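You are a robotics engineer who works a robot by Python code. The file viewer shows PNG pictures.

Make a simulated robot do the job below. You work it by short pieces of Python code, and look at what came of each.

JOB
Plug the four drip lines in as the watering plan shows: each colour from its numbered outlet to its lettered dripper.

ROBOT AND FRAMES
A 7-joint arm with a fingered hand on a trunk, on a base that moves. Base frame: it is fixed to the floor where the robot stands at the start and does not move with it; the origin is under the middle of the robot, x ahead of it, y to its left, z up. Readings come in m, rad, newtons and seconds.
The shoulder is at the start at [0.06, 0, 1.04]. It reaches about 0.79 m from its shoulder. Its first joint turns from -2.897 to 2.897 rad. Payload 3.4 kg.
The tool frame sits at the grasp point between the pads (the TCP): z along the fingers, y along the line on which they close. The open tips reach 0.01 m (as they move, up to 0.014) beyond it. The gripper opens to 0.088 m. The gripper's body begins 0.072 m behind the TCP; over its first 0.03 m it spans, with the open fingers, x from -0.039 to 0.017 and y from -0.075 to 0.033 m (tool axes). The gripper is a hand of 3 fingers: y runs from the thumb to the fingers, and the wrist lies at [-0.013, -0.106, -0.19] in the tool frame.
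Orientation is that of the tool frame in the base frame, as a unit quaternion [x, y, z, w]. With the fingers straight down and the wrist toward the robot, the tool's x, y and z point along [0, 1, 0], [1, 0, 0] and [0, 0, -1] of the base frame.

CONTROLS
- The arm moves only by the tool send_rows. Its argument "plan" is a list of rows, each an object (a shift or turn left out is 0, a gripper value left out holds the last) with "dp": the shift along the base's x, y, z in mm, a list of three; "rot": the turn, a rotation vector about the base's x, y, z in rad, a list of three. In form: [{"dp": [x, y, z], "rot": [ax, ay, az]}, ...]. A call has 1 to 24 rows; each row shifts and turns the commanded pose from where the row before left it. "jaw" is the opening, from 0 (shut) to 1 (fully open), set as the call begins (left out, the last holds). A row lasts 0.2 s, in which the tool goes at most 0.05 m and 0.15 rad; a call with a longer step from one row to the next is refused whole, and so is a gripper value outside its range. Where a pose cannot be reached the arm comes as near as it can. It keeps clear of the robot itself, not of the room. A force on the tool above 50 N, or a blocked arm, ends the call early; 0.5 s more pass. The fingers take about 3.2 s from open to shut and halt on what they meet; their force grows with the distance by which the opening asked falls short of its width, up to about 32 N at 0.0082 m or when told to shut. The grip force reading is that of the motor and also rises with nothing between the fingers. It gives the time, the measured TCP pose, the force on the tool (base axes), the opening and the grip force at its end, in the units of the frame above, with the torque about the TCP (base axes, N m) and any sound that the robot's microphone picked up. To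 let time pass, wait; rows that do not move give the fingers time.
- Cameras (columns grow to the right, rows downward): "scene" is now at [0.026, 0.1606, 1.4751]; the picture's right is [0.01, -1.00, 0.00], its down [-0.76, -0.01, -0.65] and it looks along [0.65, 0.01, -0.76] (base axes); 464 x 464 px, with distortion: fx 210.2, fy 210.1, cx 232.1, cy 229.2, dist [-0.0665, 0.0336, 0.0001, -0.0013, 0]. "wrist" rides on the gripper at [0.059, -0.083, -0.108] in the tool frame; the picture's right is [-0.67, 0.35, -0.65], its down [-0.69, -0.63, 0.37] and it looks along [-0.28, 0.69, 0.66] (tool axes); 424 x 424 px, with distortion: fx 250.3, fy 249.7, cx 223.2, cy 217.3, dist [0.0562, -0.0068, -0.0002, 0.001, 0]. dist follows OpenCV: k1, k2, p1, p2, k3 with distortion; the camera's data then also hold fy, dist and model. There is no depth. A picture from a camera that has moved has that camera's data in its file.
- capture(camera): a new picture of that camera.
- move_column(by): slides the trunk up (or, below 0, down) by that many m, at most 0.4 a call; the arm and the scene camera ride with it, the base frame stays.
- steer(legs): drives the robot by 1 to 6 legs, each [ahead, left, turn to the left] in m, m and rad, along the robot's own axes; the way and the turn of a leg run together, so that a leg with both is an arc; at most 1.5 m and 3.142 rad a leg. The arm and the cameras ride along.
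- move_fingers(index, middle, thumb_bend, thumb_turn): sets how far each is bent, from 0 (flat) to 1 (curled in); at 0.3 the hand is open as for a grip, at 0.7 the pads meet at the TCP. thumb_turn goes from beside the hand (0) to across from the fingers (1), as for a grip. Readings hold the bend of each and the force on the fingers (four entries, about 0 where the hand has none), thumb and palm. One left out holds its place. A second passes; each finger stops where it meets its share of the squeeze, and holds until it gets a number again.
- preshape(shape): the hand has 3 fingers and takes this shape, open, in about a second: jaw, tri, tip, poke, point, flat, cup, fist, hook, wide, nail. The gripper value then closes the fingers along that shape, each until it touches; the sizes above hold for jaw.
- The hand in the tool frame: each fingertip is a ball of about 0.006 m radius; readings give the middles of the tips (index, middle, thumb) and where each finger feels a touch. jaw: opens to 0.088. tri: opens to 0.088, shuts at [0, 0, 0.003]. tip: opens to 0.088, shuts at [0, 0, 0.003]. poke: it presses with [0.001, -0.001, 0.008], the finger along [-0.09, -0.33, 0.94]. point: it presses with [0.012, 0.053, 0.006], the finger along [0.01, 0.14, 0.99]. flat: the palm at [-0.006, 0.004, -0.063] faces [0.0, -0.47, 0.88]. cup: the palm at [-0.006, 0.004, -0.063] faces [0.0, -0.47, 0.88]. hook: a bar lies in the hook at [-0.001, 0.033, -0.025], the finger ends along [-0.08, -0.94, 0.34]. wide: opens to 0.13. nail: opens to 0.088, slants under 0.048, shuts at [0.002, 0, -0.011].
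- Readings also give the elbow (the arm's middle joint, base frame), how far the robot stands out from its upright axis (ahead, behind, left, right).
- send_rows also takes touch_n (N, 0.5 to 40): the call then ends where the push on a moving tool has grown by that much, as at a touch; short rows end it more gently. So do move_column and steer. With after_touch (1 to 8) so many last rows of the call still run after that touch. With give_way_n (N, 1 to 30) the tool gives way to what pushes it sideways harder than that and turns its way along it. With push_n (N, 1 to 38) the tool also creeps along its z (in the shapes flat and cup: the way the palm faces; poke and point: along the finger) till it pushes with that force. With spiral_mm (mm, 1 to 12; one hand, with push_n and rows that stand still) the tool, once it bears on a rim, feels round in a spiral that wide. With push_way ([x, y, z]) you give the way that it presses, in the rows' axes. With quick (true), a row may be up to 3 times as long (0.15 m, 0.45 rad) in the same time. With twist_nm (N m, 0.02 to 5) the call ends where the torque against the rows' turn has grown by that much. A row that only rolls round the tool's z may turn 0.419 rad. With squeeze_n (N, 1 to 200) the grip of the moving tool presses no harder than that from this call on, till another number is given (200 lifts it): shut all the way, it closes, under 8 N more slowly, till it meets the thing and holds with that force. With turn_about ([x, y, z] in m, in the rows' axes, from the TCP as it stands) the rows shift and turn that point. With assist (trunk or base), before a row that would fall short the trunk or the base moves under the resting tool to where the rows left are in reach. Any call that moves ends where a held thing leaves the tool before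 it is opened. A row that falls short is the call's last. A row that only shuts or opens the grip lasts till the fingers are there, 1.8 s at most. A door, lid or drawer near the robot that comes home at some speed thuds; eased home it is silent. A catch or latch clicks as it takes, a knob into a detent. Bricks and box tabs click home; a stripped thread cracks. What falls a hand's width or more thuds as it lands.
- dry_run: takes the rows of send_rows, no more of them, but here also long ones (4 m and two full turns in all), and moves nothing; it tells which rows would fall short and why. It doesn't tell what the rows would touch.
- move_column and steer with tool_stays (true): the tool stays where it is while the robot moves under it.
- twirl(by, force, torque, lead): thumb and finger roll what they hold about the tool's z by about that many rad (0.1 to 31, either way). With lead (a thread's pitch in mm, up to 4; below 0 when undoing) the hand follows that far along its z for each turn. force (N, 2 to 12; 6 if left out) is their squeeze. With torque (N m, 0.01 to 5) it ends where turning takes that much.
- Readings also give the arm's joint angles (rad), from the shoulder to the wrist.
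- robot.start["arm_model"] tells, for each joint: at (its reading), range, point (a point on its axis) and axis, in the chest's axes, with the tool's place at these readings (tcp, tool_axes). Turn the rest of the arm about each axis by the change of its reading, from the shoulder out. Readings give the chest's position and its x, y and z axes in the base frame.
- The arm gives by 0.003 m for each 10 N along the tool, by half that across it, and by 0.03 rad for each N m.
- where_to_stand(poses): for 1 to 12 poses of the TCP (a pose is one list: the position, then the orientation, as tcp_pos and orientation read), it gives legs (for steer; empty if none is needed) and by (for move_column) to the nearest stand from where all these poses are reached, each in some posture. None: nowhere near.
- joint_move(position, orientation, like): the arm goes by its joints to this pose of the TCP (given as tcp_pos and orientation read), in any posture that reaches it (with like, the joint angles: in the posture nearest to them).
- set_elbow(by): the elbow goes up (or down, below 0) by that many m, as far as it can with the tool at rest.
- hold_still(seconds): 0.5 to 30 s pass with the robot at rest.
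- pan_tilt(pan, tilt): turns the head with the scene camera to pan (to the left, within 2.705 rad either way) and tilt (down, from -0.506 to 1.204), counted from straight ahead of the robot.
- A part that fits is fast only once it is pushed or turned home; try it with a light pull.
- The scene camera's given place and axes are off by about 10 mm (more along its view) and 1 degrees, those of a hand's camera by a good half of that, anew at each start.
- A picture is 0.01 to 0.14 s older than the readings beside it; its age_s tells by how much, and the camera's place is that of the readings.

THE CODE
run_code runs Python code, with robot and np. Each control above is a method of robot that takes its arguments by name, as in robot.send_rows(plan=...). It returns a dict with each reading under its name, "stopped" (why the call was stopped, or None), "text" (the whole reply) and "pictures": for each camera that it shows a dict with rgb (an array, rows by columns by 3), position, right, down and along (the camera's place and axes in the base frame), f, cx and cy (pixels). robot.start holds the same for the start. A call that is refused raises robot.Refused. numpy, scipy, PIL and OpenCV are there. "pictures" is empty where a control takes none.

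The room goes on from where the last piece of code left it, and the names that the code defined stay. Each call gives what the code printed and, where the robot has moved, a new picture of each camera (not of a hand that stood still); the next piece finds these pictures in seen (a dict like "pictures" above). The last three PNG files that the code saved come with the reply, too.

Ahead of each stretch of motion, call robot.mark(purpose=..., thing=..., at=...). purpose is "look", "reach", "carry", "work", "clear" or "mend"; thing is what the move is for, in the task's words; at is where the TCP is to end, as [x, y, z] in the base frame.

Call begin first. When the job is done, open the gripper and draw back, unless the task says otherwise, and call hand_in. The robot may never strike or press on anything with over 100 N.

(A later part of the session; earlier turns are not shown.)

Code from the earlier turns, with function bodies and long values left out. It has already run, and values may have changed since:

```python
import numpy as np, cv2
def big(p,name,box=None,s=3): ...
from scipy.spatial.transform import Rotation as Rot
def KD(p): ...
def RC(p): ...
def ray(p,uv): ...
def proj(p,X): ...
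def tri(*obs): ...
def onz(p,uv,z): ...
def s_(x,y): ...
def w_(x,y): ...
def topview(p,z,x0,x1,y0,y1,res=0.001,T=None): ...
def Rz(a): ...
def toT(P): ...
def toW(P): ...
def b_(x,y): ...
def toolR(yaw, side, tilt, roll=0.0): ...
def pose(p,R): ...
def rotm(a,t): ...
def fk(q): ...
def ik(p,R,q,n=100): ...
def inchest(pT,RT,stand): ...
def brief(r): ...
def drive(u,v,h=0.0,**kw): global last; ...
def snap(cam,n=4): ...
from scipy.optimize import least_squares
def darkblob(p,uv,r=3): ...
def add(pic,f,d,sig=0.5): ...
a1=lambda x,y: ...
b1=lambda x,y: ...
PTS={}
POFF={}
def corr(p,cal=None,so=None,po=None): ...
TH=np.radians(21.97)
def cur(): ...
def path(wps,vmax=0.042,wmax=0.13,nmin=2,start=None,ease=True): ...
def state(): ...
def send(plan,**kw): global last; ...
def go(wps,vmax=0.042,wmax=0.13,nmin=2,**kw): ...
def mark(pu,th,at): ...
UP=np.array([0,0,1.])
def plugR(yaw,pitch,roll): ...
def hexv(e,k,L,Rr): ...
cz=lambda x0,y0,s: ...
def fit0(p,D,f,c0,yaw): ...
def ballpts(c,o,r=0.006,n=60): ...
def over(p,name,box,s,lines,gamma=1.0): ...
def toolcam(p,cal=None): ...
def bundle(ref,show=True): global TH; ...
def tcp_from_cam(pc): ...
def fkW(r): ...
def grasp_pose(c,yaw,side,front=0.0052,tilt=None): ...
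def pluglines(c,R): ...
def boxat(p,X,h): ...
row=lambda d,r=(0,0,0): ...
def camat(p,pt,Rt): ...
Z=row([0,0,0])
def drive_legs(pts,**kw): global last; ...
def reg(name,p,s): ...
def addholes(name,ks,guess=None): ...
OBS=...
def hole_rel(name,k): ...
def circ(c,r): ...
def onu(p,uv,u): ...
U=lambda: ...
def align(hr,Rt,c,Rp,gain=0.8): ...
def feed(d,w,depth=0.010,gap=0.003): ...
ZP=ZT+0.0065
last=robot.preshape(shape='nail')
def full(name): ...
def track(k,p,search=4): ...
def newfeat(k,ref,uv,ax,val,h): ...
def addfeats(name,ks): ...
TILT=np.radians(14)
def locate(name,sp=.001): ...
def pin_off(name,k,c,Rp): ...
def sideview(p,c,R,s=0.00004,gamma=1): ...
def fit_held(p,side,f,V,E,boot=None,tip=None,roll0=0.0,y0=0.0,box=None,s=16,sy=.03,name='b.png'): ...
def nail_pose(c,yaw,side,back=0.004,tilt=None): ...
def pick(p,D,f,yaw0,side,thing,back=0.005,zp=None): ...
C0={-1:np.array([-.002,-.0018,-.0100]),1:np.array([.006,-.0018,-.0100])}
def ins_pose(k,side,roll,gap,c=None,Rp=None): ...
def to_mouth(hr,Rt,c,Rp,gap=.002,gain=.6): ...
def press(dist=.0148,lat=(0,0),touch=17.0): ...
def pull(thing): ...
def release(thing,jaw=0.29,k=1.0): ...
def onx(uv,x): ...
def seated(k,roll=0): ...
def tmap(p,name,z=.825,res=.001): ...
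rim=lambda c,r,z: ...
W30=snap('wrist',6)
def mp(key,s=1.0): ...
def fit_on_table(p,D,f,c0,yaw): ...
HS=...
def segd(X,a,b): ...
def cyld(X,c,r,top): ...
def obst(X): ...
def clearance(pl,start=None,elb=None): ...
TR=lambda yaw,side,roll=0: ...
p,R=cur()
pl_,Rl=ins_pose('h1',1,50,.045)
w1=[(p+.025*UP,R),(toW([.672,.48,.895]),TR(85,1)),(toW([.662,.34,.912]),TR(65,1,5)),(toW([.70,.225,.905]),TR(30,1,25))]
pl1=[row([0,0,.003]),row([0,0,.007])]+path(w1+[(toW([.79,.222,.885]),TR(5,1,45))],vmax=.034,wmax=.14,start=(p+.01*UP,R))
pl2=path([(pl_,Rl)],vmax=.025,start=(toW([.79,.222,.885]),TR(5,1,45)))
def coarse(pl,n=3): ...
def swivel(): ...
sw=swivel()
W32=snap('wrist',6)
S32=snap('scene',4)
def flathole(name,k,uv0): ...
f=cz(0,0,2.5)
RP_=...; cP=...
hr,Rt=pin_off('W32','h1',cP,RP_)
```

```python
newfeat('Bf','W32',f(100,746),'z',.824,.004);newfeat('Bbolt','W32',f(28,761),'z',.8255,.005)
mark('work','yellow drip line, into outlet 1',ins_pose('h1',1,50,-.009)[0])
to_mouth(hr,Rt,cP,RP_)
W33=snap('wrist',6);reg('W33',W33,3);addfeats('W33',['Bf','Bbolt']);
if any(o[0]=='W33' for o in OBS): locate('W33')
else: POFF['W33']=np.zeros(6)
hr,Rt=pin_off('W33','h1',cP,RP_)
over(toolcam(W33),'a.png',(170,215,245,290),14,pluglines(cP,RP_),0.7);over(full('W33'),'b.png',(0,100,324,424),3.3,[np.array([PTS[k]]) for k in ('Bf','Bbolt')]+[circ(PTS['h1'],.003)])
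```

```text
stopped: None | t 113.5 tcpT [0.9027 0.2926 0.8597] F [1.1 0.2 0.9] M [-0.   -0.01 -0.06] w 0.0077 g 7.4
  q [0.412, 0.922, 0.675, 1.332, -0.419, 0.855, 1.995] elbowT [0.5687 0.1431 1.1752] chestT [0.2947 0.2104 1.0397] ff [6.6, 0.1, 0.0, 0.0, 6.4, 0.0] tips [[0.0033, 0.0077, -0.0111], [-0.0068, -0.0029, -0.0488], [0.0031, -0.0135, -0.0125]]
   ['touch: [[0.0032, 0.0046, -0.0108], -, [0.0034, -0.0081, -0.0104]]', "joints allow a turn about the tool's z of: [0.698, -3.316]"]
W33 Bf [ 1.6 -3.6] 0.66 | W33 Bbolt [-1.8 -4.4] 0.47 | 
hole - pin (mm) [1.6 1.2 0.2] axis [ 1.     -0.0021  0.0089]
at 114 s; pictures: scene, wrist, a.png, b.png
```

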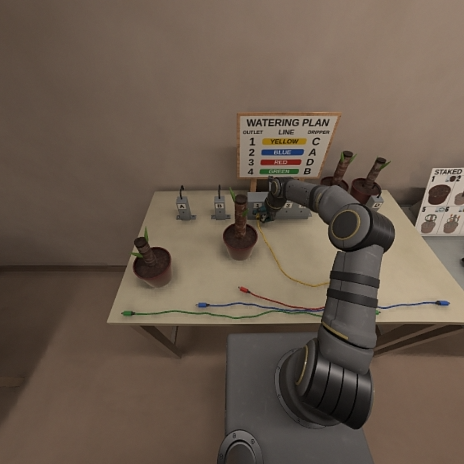

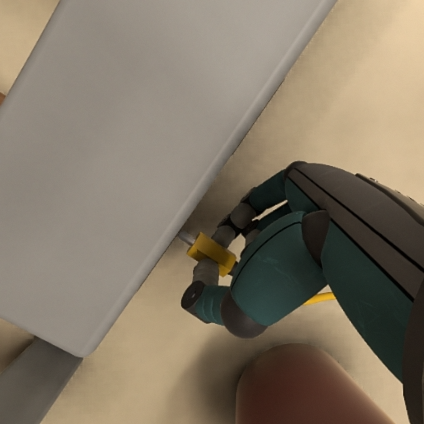

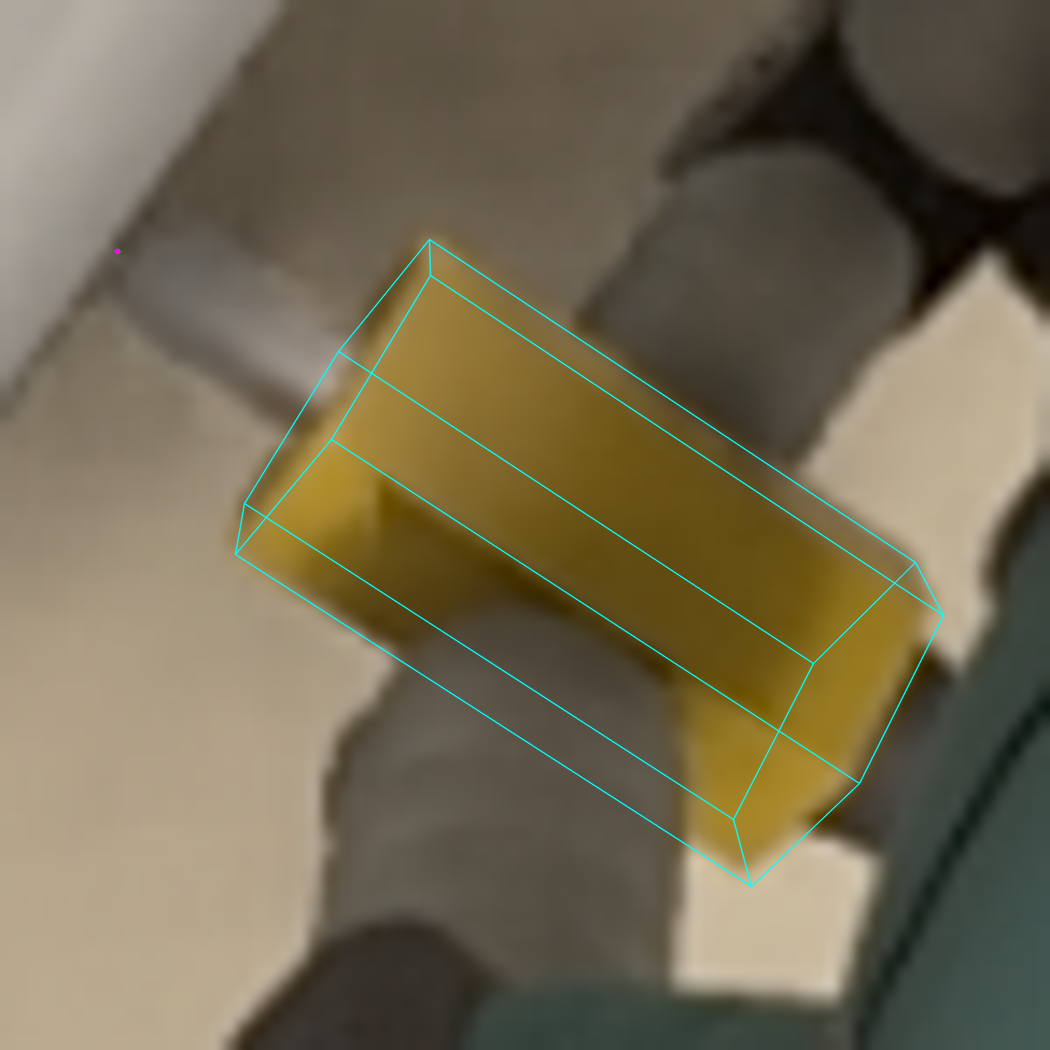

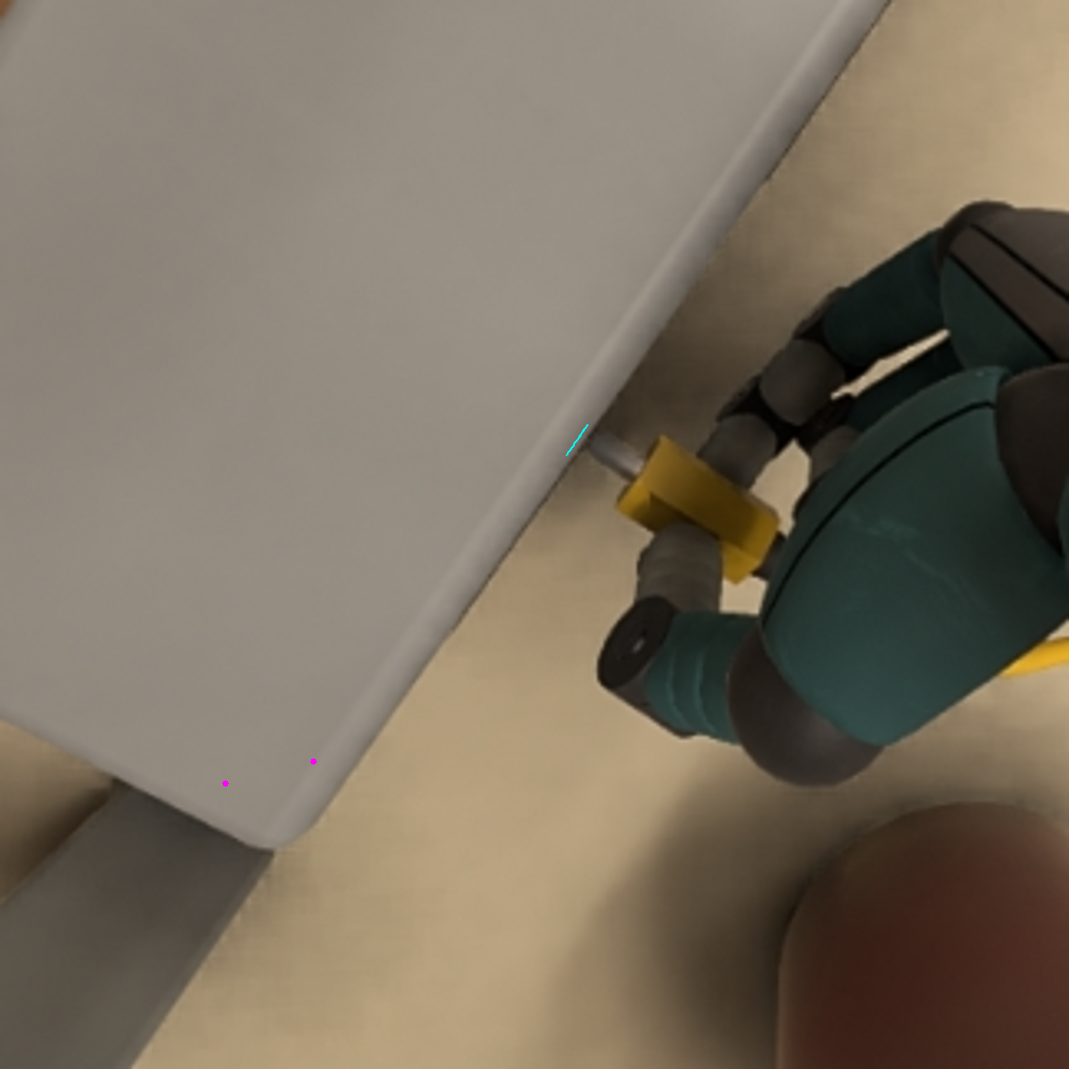

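```python
def feed_in(lat=(0,0),n=11): return send([row(toW([.0008,lat[0]/2 if i<2 else 0,lat[1]/2 if i<2 else 0])) for i in range(n)],touch_n=4.5)
def check(name,k,c,Rp,s,feats=(),holes=(),box=(170,215,245,290)):
    p=snap('wrist',4);reg(name,p,s);POFF[name]=np.zeros(6)
    if holes: addholes(name,holes)
    if feats: addfeats(name,feats)
    if any(o[0]==name for o in OBS): locate(name)
    OBS[:]=[o for o in OBS if o[0]!=name]
    out=pin_off(name,k,c,Rp);pp,R=cur();print('by reading',(toT(PTS[k]-pp-R@(c+Rp[:,0]*.022))*1000).round(1))
    over(toolcam(p),'a.png',box,14,pluglines(c,Rp),0.7);return out
feed_in((.0004,0))
check('W34','h1',cP,RP_,3);
```

```text
stopped: stopped in row 11: the force on the tool changed by as much as was asked; the commanded pose now lies on the row's line, as far along as the tool got | t 116.3 tcpT [0.9081 0.2947 0.8586] F [-0.9 -0.4 -0.9] M [ 0.    0.   -0.04] w 0.0074 g 15.8
  q [0.396, 0.942, 0.667, 1.292, -0.417, 0.871, 1.991] elbowT [0.5711 0.1448 1.1723] chestT [0.2946 0.2104 1.0397] ff [14.4, 0.0, 0.0, 0.0, 13.6, 0.0] tips [[0.0052, 0.0082, -0.0099], [-0.0068, -0.0029, -0.0488], [0.0015, -0.0114, -0.0117]]
   ['touch: [[0.0042, 0.0061, -0.0106], -, [0.0029, -0.0078, -0.013]]', "joints allow a turn about the tool's z of: [0.698, -3.316]", "stopped in row 11: the force on the tool changed by as much as was asked; the commanded pose now lies on the row's line, as far along as the tool got"]
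hole - pin (mm) [-4.3 -0.8  1.6] axis [ 1.     -0.002   0.0089]
by reading [-4.3 -1.8  1.7]
at 116 s; pictures: scene, wrist, a.png
```

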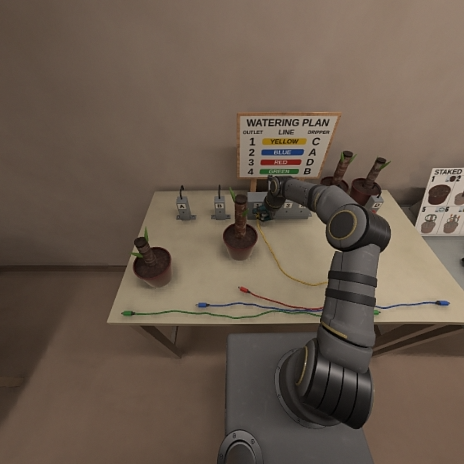

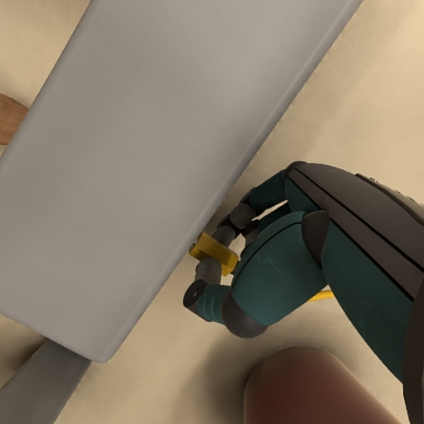

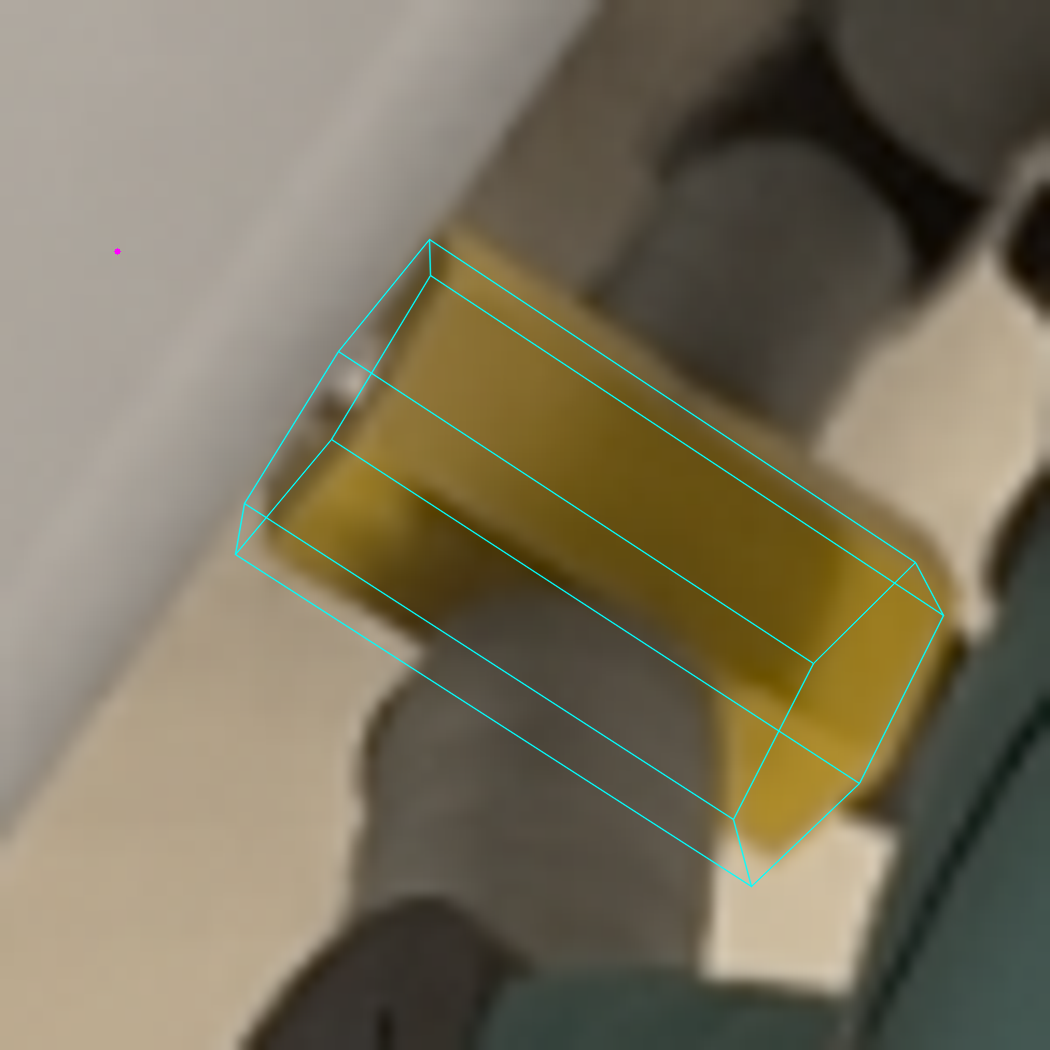

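```python
if press(.0135,(.0008,0.0),17.0): pull('yellow drip line, light pull at outlet 1')
check('W35','h1',cP,RP_,3);
```

```text
stopped: None | t 119.8 tcpT [0.9181 0.295  0.8605] F [-13.6  -0.2   0.3] M [-0.02 -0.09 -0.12] w 0.0068 g 23.9
  q [0.368, 0.979, 0.66, 1.216, -0.417, 0.906, 1.981] elbowT [0.579  0.1491 1.1621] chestT [0.2937 0.2108 1.0397] ff [21.4, 0.1, 0.0, 0.1, 21.9, 0.0] tips [[0.0028, 0.0081, -0.0113], [-0.0068, -0.0029, -0.0488], [0.001, -0.0113, -0.0131]]
   ['touch: [[0.0032, 0.0046, -0.0106], -, [0.0012, -0.0081, -0.0118]]', "joints allow a turn about the tool's z of: [0.524, -3.142]", 'heard: snap']
stopped: None | t 121.4 tcpT [0.9133 0.2946 0.8602] F [-0.1 -0.7  0.2] M [ 0.01 -0.01  0.01] w 0.0077 g 11.4
  q [0.38, 0.956, 0.66, 1.255, -0.414, 0.885, 1.984] elbowT [0.5749 0.1486 1.1642] chestT [0.2957 0.2099 1.0396] ff [10.2, 0.0, 0.1, 0.1, 10.1, 0.0] tips [[0.0042, 0.0081, -0.0115], [-0.0063, -0.0023, -0.0508], [0.0039, -0.0113, -0.0114]]
   ['mean force: [-0.41, -0.82, 0.7]', 'touch: [[0.0037, 0.0049, -0.0107], -, [0.0037, -0.0094, -0.0107]]', "joints allow a turn about the tool's z of: [0.698, -3.316]"]
pull [-0.6734 -0.6221  0.7   ]
hole - pin (mm) [-8.5 -0.4 -0.5] axis [ 1.     -0.0006  0.0099]
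by reading [-9.5 -1.7  0.1]
at 121 s; pictures: scene, wrist, a.png
```

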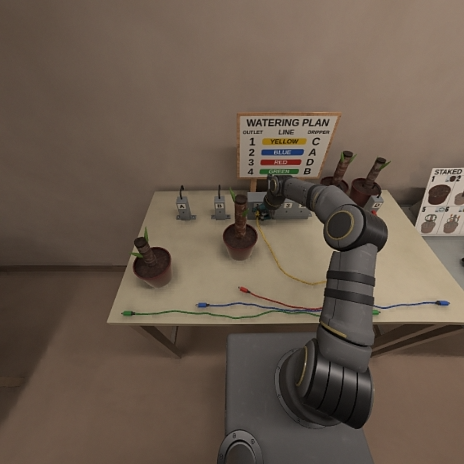

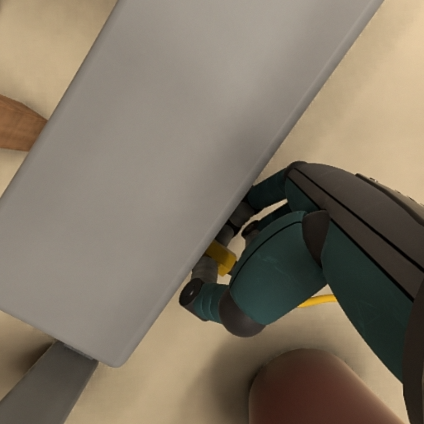

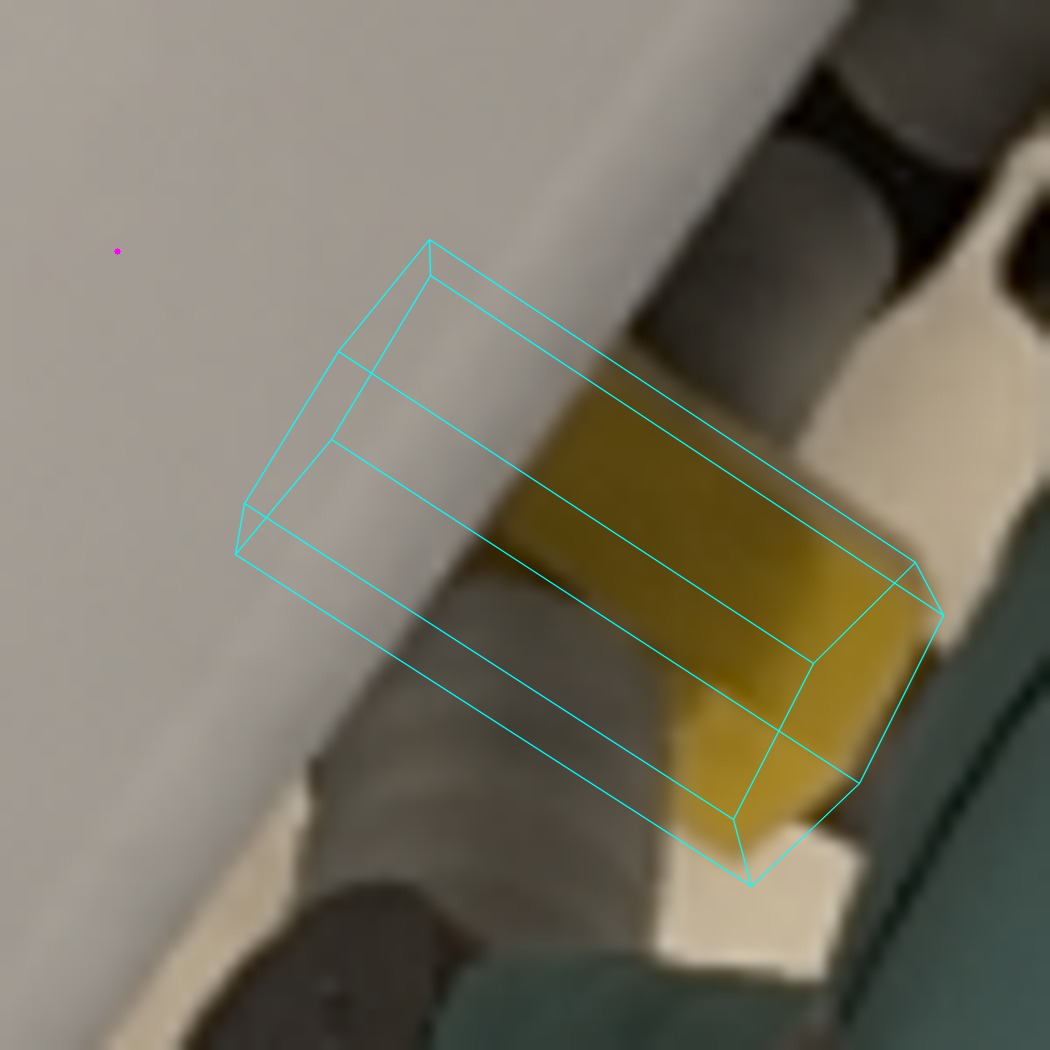

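```python
def pull(thing,F=None):
    F=toT(last['contact_force'])[0] if F is None else F;d=(3.0-F)*.00064
    mark('work',thing,cur()[0]-U()*.004)
    send([row(-U()*d*a) for a in ((.25,.25,.25,.15,.1) if d>.004 else (.5,.5))]+[Z]*2)
    mf=toT(last['mean force']);print('pull',mf);return mf[0]
ps=corr(S32);f=cz(100,150,3.5);crl=onz(ps,f(504,488),ZP);e=onz(ps,f(486,481),ZP)-onz(ps,f(526,500),ZP);ywr=np.arctan2(e[1],e[0]);print(toT(crl),np.degrees(ywr-TH))
if pull('yellow drip line, light pull at outlet 1',-.6)>1.5:
    release('yellow drip line at outlet 1')
    pg,Rg=nail_pose(crl,ywr,1,.001)
    pl=path([(toW([.80,.215,.915]),TR(8,1,42)),(toW([.685,.24,.915]),TR(40,1,18)),(pg+toW([.003,-.02,.06]),Rg),(pg+.033*UP,Rg)],vmax=.038,wmax=.14);print(len(pl));clearance(pl,elb=(-20,20))
    t=robot.dry_run(plan=pl)['text'];print(t)
```

```text
[0.6133 0.3464 0.8278] 62.57060211902337
stopped: None | t 122.5 tcpT [0.9125 0.2965 0.8598] F [ 5.3 -0.3  1.8] M [0.03 0.05 0.08] w 0.0071 g 24.2
  q [0.382, 0.951, 0.661, 1.265, -0.412, 0.88, 1.983] elbowT [0.5749 0.1444 1.1688] chestT [0.2961 0.21   1.0396] ff [19.2, 0.1, 0.0, 0.0, 20.7, 0.1] tips [[0.0037, 0.0072, -0.0116], [-0.0064, -0.0018, -0.0494], [0.0047, -0.0119, -0.0121]]
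   ['mean force: [3.89, 1.3, 1.73]', 'touch: [[0.0028, 0.0042, -0.0123], -, [0.0037, -0.0084, -0.0111]]', "joints allow a turn about the tool's z of: [0.698, -3.316]"]
pull [ 4.0984 -0.1589  1.73  ]
stopped: None | t 125.8 tcpT [0.8992 0.2686 0.8836] F [ 0.4 -0.9  0.6] M [-0.04  0.   -0.02] w 0.0258 g 0.1
  q [0.476, 0.862, 0.684, 1.349, -0.374, 0.897, 1.932] elbowT [0.5581 0.1335 1.1902] chestT [0.2956 0.21   1.0396] ff [0.0, 0.0, 0.0, 0.1, 0.0, 0.1] tips [[0.0018, 0.0193, -0.0111], [-0.0069, -0.0029, -0.0386], [0.0018, -0.0195, -0.0109]]
   ["joints allow a turn about the tool's z of: [0.873, -3.491]"]
15
{'potB': (np.float64(0.064), 7, 15), 'stemB': (np.float64(0.057), 7, 13), 'leafB': (np.float64(0.038), 8, 13)}
would fall short: row 11, 12, 13, 14 (row 11: joint 4 at its end (1 is at the shoulder); short by 0.015 m and 0.07 rad; the last pose is in reach with the trunk moved by -0.15 m; with assist the robot looks for a place from which the rows are in reach)
fingertips at the last pose, as now bent (base frame): [[0.47, 0.536, 0.86], [0.446, 0.523, 0.885], [0.431, 0.541, 0.86]]
at 126 s; pictures: scene, wrist
```

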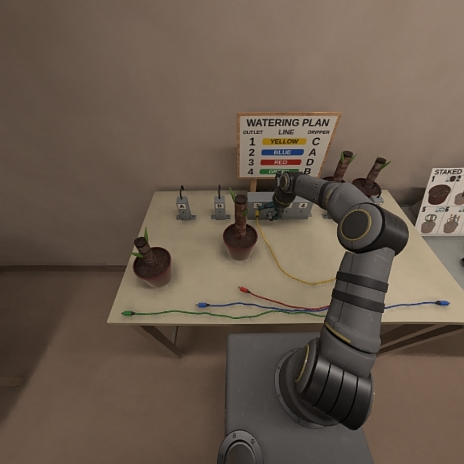

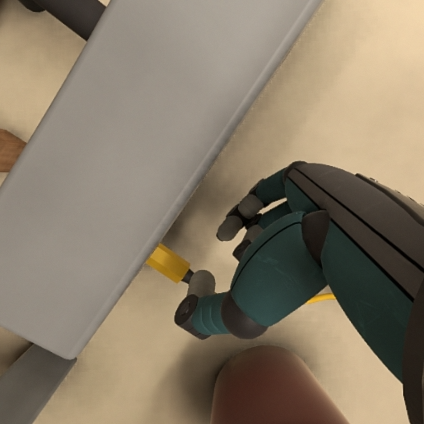

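```python
mark('reach','red drip line, left plug',pg)
drive_legs([(.294,.10)])
S36=snap('scene',4);ps=corr(S36)
pl=path([(toW([.80,.17,.915]),TR(12,1,38)),(toW([.675,.235,.915]),TR(42,1,15)),(pg+toW([.003,-.02,.06]),Rg),(pg+.04*UP,Rg)],vmax=.038,wmax=.14);print(len(pl));clearance(pl,elb=(-20,20))
t=robot.dry_run(plan=pl+[row([0,0,-.042])])['text'];print(t);assert 'every row' in t
send(pl)
W36=snap('wrist',6);pc=corr(W36);bx=boxat(pc,crl,40);print(bx);over(pc,'a.png',bx,12,[])
S37=snap('scene',4);tmap(corr(S37),'b.png')
```

```text
stopped: None | t 127.2 tcpT [0.8975 0.152  0.8815] F [-0.   0.2  0.5] M [-0.    0.02  0.  ] w 0.0258 g 0.0
  q [0.475, 0.864, 0.684, 1.347, -0.374, 0.899, 1.932] elbowT [0.5546 0.0234 1.1898] chestT [0.2927 0.0996 1.0404] ff [0.0, 0.1, 0.1, 0.0, 0.1, 0.1] tips [[0.0018, 0.0193, -0.0111], [-0.0069, -0.0029, -0.0386], [0.0018, -0.0195, -0.0109]]
base [0.2916 0.0996 0.    ] -0.0012734730780583625 [0.651, 0.26, 0.259, 0.276]
14
{'potB': (np.float64(0.066), 13, 2), 'stemB': (np.float64(0.073), 7, 13), 'leafB': (np.float64(0.05), 7, 13)}
every row is in reach
fingertips at the last pose, as now bent (base frame): [[0.47, 0.536, 0.828], [0.447, 0.523, 0.852], [0.431, 0.541, 0.828]]
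stopped: None | t 131.2 tcpT [0.6128 0.3452 0.8589] F [ 0.4  0.4 -0.5] M [-0.01 -0.02 -0.01] w 0.0258 g 0.1
  q [0.023, 0.447, 1.11, 2.382, -1.497, 1.007, 2.742] elbowT [0.4787 0.1278 1.2686] chestT [0.292  0.1002 1.0419] ff [0.0, 0.1, 0.0, 0.1, 0.0, 0.0] tips [[0.0018, 0.0193, -0.0111], [-0.0069, -0.0029, -0.0386], [0.0018, -0.0195, -0.0109]]
   ["joints allow a turn about the tool's z of: [2.793, -0.349]"]
(144, 236, 224, 316)
at 131 s; pictures: scene, wrist, a.png, b.png
```

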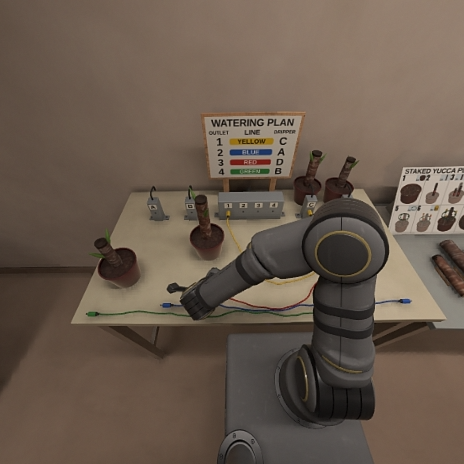

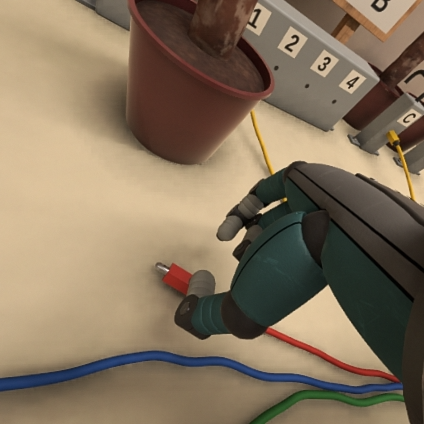

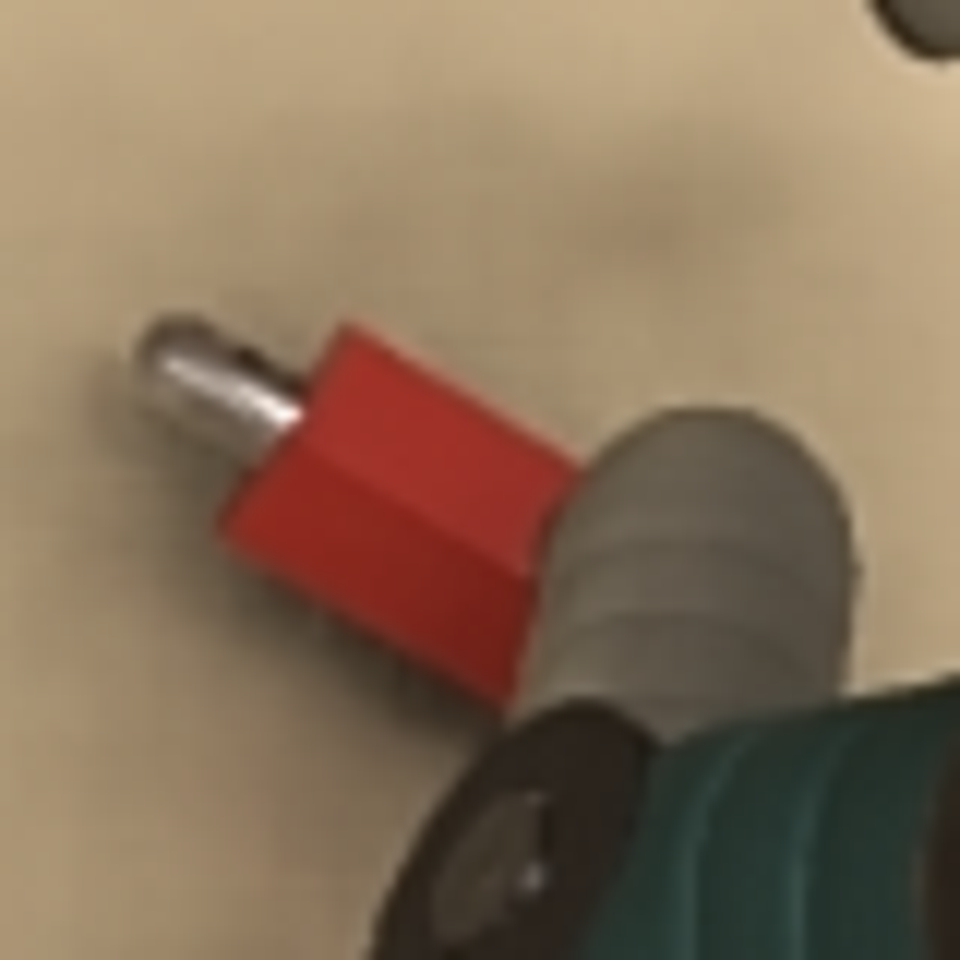

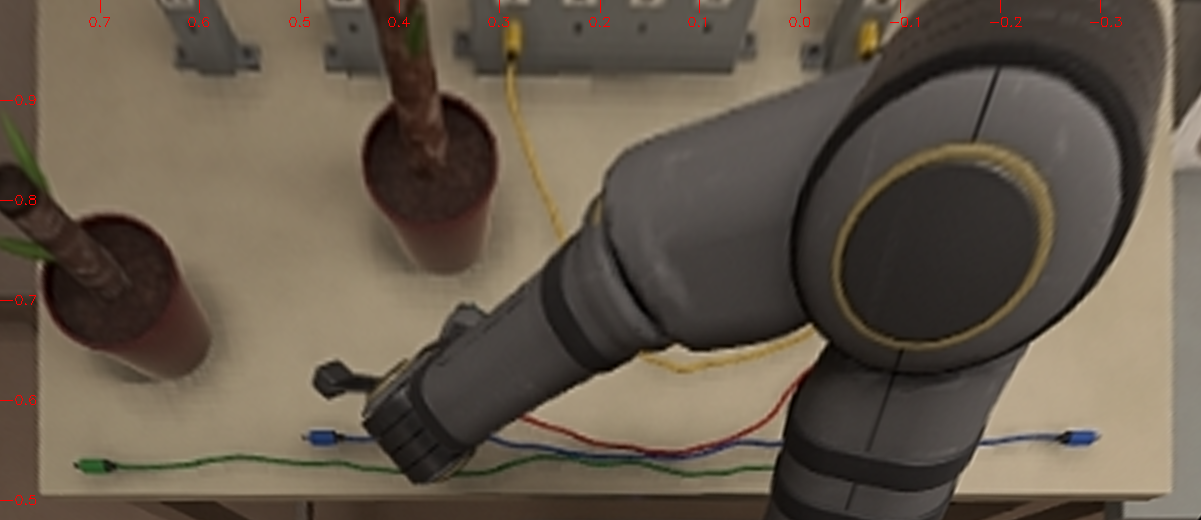

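```python
def fit_on_table(p,D,f,c0,yaw):
    V={k:v for k,v in D.items() if k[0]!='e'};E=[(k[1],v) for k,v in D.items() if k[0]=='e']
    def res(x):
        R=plugR(x[2],0,0);c=np.r_[x[:2],c0[2]];r=[]
        for k,uv in E:
            a,b=proj(p,[c+R@mp((e,k),x[3]) for e in(-1,1)]);d=(b-a)/np.linalg.norm(b-a);w=np.array(f(*uv))-a;r.append(1.5*(d[0]*w[1]-d[1]*w[0]))
        return np.r_[(proj(p,[c+R@mp(k,x[3]) for k in V])-[f(*v) for v in V.values()]).ravel(),r,(x[3]-1)/.03]
    s=least_squares(res,[c0[0],c0[1],yaw,1],x_scale=[.01,.01,1,1]);x=s.x
    print('plugT',toT(np.r_[x[:2],c0[2]]),'yaw',np.degrees(x[2]-TH).round(1),'scale',x[3].round(3),'rms',s.fun.std().round(2));return np.r_[x[:2],c0[2]],x[2]
reg('W36',W36,4);reg('S37',S37,4);addholes('W36',['h2','h3','h4']);addholes('S37',['hA','hB','h2','h3','h4'])
pick(W36,{(1,0):(215,535),(1,1):(290,435),(1,2):(347,318),'tip':(142,335),('e',0):(503,713),('e',1):(530,580),('e',2):(590,470)},cz(144,236,12),ywr,1,'red drip line, left plug',back=.001,zp=ZP-.001)
W37=snap('wrist',4);over(toolcam(W37),'a.png',(160,200,290,345),8,[],0.7)
```

```text
W36 h2 [275.8  67.6] [-0.9  1.2] -64.0 | W36 h3 [306.7  85.6] [-0.6  1.1] -62.0 | W36 h4 [333.6 101.2] [-1.   1.1] -60.0 | 
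S37 hA [155.  212.6] [ 0.1 -0.1] -12.0 | S37 hB [191.4 212. ] [ 0.2 -0. ] -16.0 | S37 h2 [242.7 211.3] [-0.  0.] -19.0 | S37 h3 [257.5 211.1] [0.  0.1] -12.0 | S37 h4 [272.4 210.8] [ 0.2 -0. ] -17.0 | 
plugT [0.6114 0.3472 0.8268] yaw 63.6 scale 1.001 rms 0.32
d [-0.0001  0.0011 -0.0422] w [-0.0037 -0.0054  0.0159]
stopped: stopped in row 12: the force on the tool changed by as much as was asked; the commanded pose now lies on the row's line, as far along as the tool got | t 134.6 tcpT [0.6129 0.3466 0.8159] F [0.2 0.8 0.5] M [0.   0.03 0.  ] w 0.026 g 0.1
  q [-0.124, 0.62, 0.944, 2.37, -1.696, 1.066, 2.892] elbowT [0.5154 0.1482 1.2412] chestT [0.292  0.1001 1.0419] ff [0.0, 0.1, 0.1, 0.1, 1.2, 0.0] tips [[0.0018, 0.0193, -0.0111], [-0.0069, -0.0029, -0.0386], [0.001, -0.0191, -0.0108]]
   ['touch: [-, -, [-0.0022, -0.0154, -0.0048]]', "joints allow a turn about the tool's z of: [2.793, -0.524]", "stopped in row 12: the force on the tool changed by as much as was asked; the commanded pose now lies on the row's line, as far along as the tool got"]
stopped: None | t 135.3 tcpT [0.6125 0.3464 0.8157] F [-0.3 -0.1  1.4] M [-0.02  0.02  0.02] w 0.0262 g 0.2
  q [-0.124, 0.62, 0.944, 2.372, -1.696, 1.066, 2.892] elbowT [0.5154 0.1482 1.2412] chestT [0.292  0.1001 1.0419] ff [0.0, 0.1, 0.0, 0.0, 0.8, 0.0] tips [[0.0018, 0.0193, -0.0111], [-0.0069, -0.0029, -0.0386], [0.0003, -0.0192, -0.0113]]
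   ['mean force: [-0.03, 0.16, 0.89]', 'touch: [-, -, [-0.0019, -0.0175, -0.005]]', "joints allow a turn about the tool's z of: [2.793, -0.524]"]
stopped: None | t 137.9 tcpT [0.6126 0.3449 0.8156] F [-0.4  0.8  3.2] M [-0.01  0.04  0.  ] w 0.0087 g 12.4
  q [-0.127, 0.625, 0.939, 2.37, -1.702, 1.068, 2.897] elbowT [0.5146 0.1493 1.239 ] chestT [0.2917 0.1001 1.042 ] ff [9.4, 0.1, 0.0, 0.0, 12.3, 0.0] tips [[0.003, 0.0085, -0.0105], [-0.0062, -0.0018, -0.0489], [0.0017, -0.0132, -0.012]]
   ['mean force: [-0.54, 0.9, 3.14]', 'touch: [[0.0034, 0.0053, -0.0124], -, [0.002, -0.009, -0.0098]]', "joints allow a turn about the tool's z of: [2.793, -0.524]"]
at 138 s; pictures: scene, wrist, a.png
```

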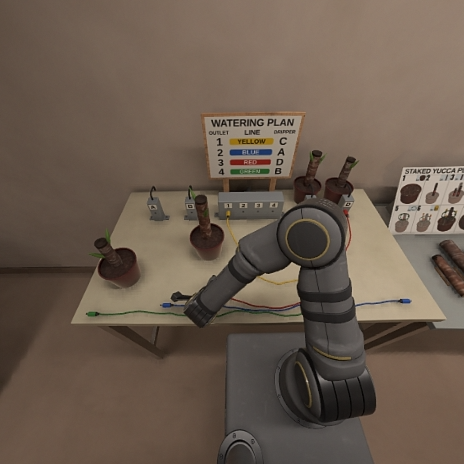

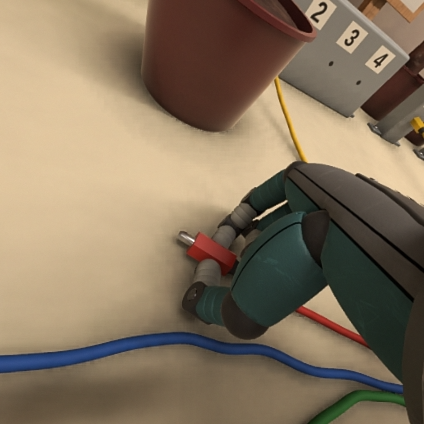

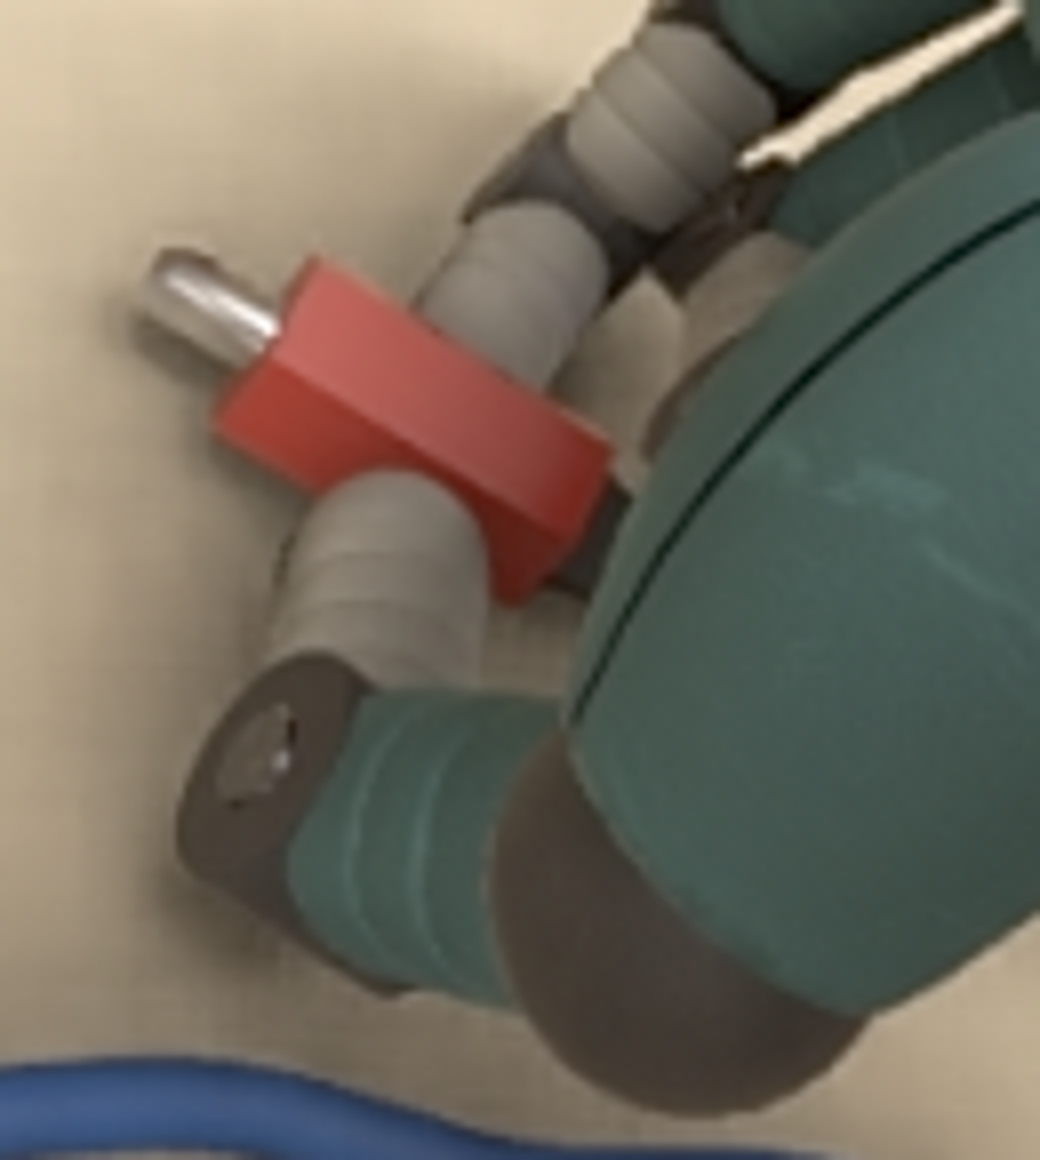

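```python
p,R=cur();pl_,Rl=ins_pose('h3',1,28,.040)
w1=[(p+.03*UP,R),(toW([.645,.30,.925]),TR(55,1,5)),(toW([.715,.205,.95]),TR(28,1,16)),(toW([.805,.165,.925]),TR(5,1,26)),(pl_,Rl)]
pl=[row([0,0,.003]),row([0,0,.007])]+path(w1,vmax=.026,wmax=.13,start=(p+.01*UP,R));print(len(pl));clearance(pl+[row(U()*.03)]*2,elb=(-20,30))
t=robot.dry_run(plan=pl+[row(U()*.06)])['text'];print(t);assert 'every row' in t
mark('carry','red drip line, to outlet 3',ins_pose('h3',1,28,0)[0])
send(pl,squeeze_n=16)
W38=snap('wrist',6);big(W38,'a.png',None,2.5);S38=snap('scene',4);big(S38,'c.png',(70,150,450,340),3.3)
over(toolcam(W38),'b.png',(170,215,245,290),14,[],0.7)
```

```text
21
{'potB': (np.float64(0.065), 4, 2), 'stemB': (np.float64(0.063), 11, 13), 'leafB': (np.float64(0.043), 11, 13)}
every row is in reach
fingertips at the last pose, as now bent (base frame): [[0.809, 0.475, 0.863], [0.794, 0.461, 0.898], [0.801, 0.491, 0.874]]
stopped: None | t 142.6 tcpT [0.8647 0.1699 0.8566] F [-0.2  0.5  0.4] M [ 0.01 -0.01  0.01] w 0.0065 g 15.9
  q [0.305, 0.789, 0.667, 1.52, -0.833, 0.955, 2.372] elbowT [0.5521 0.056  1.2016] chestT [0.2924 0.101  1.0408] ff [13.6, 0.1, 0.1, 0.1, 13.5, 0.0] tips [[0.005, 0.0084, -0.011], [-0.0062, -0.0018, -0.0489], [0.0045, -0.0137, -0.0119]]
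   ['touch: [[0.0053, 0.0048, -0.0101], -, [0.005, -0.0095, -0.0109]]', "joints allow a turn about the tool's z of: [1.396, -0.873]"]
at 143 s; pictures: scene, wrist, a.png, c.png, b.png
```

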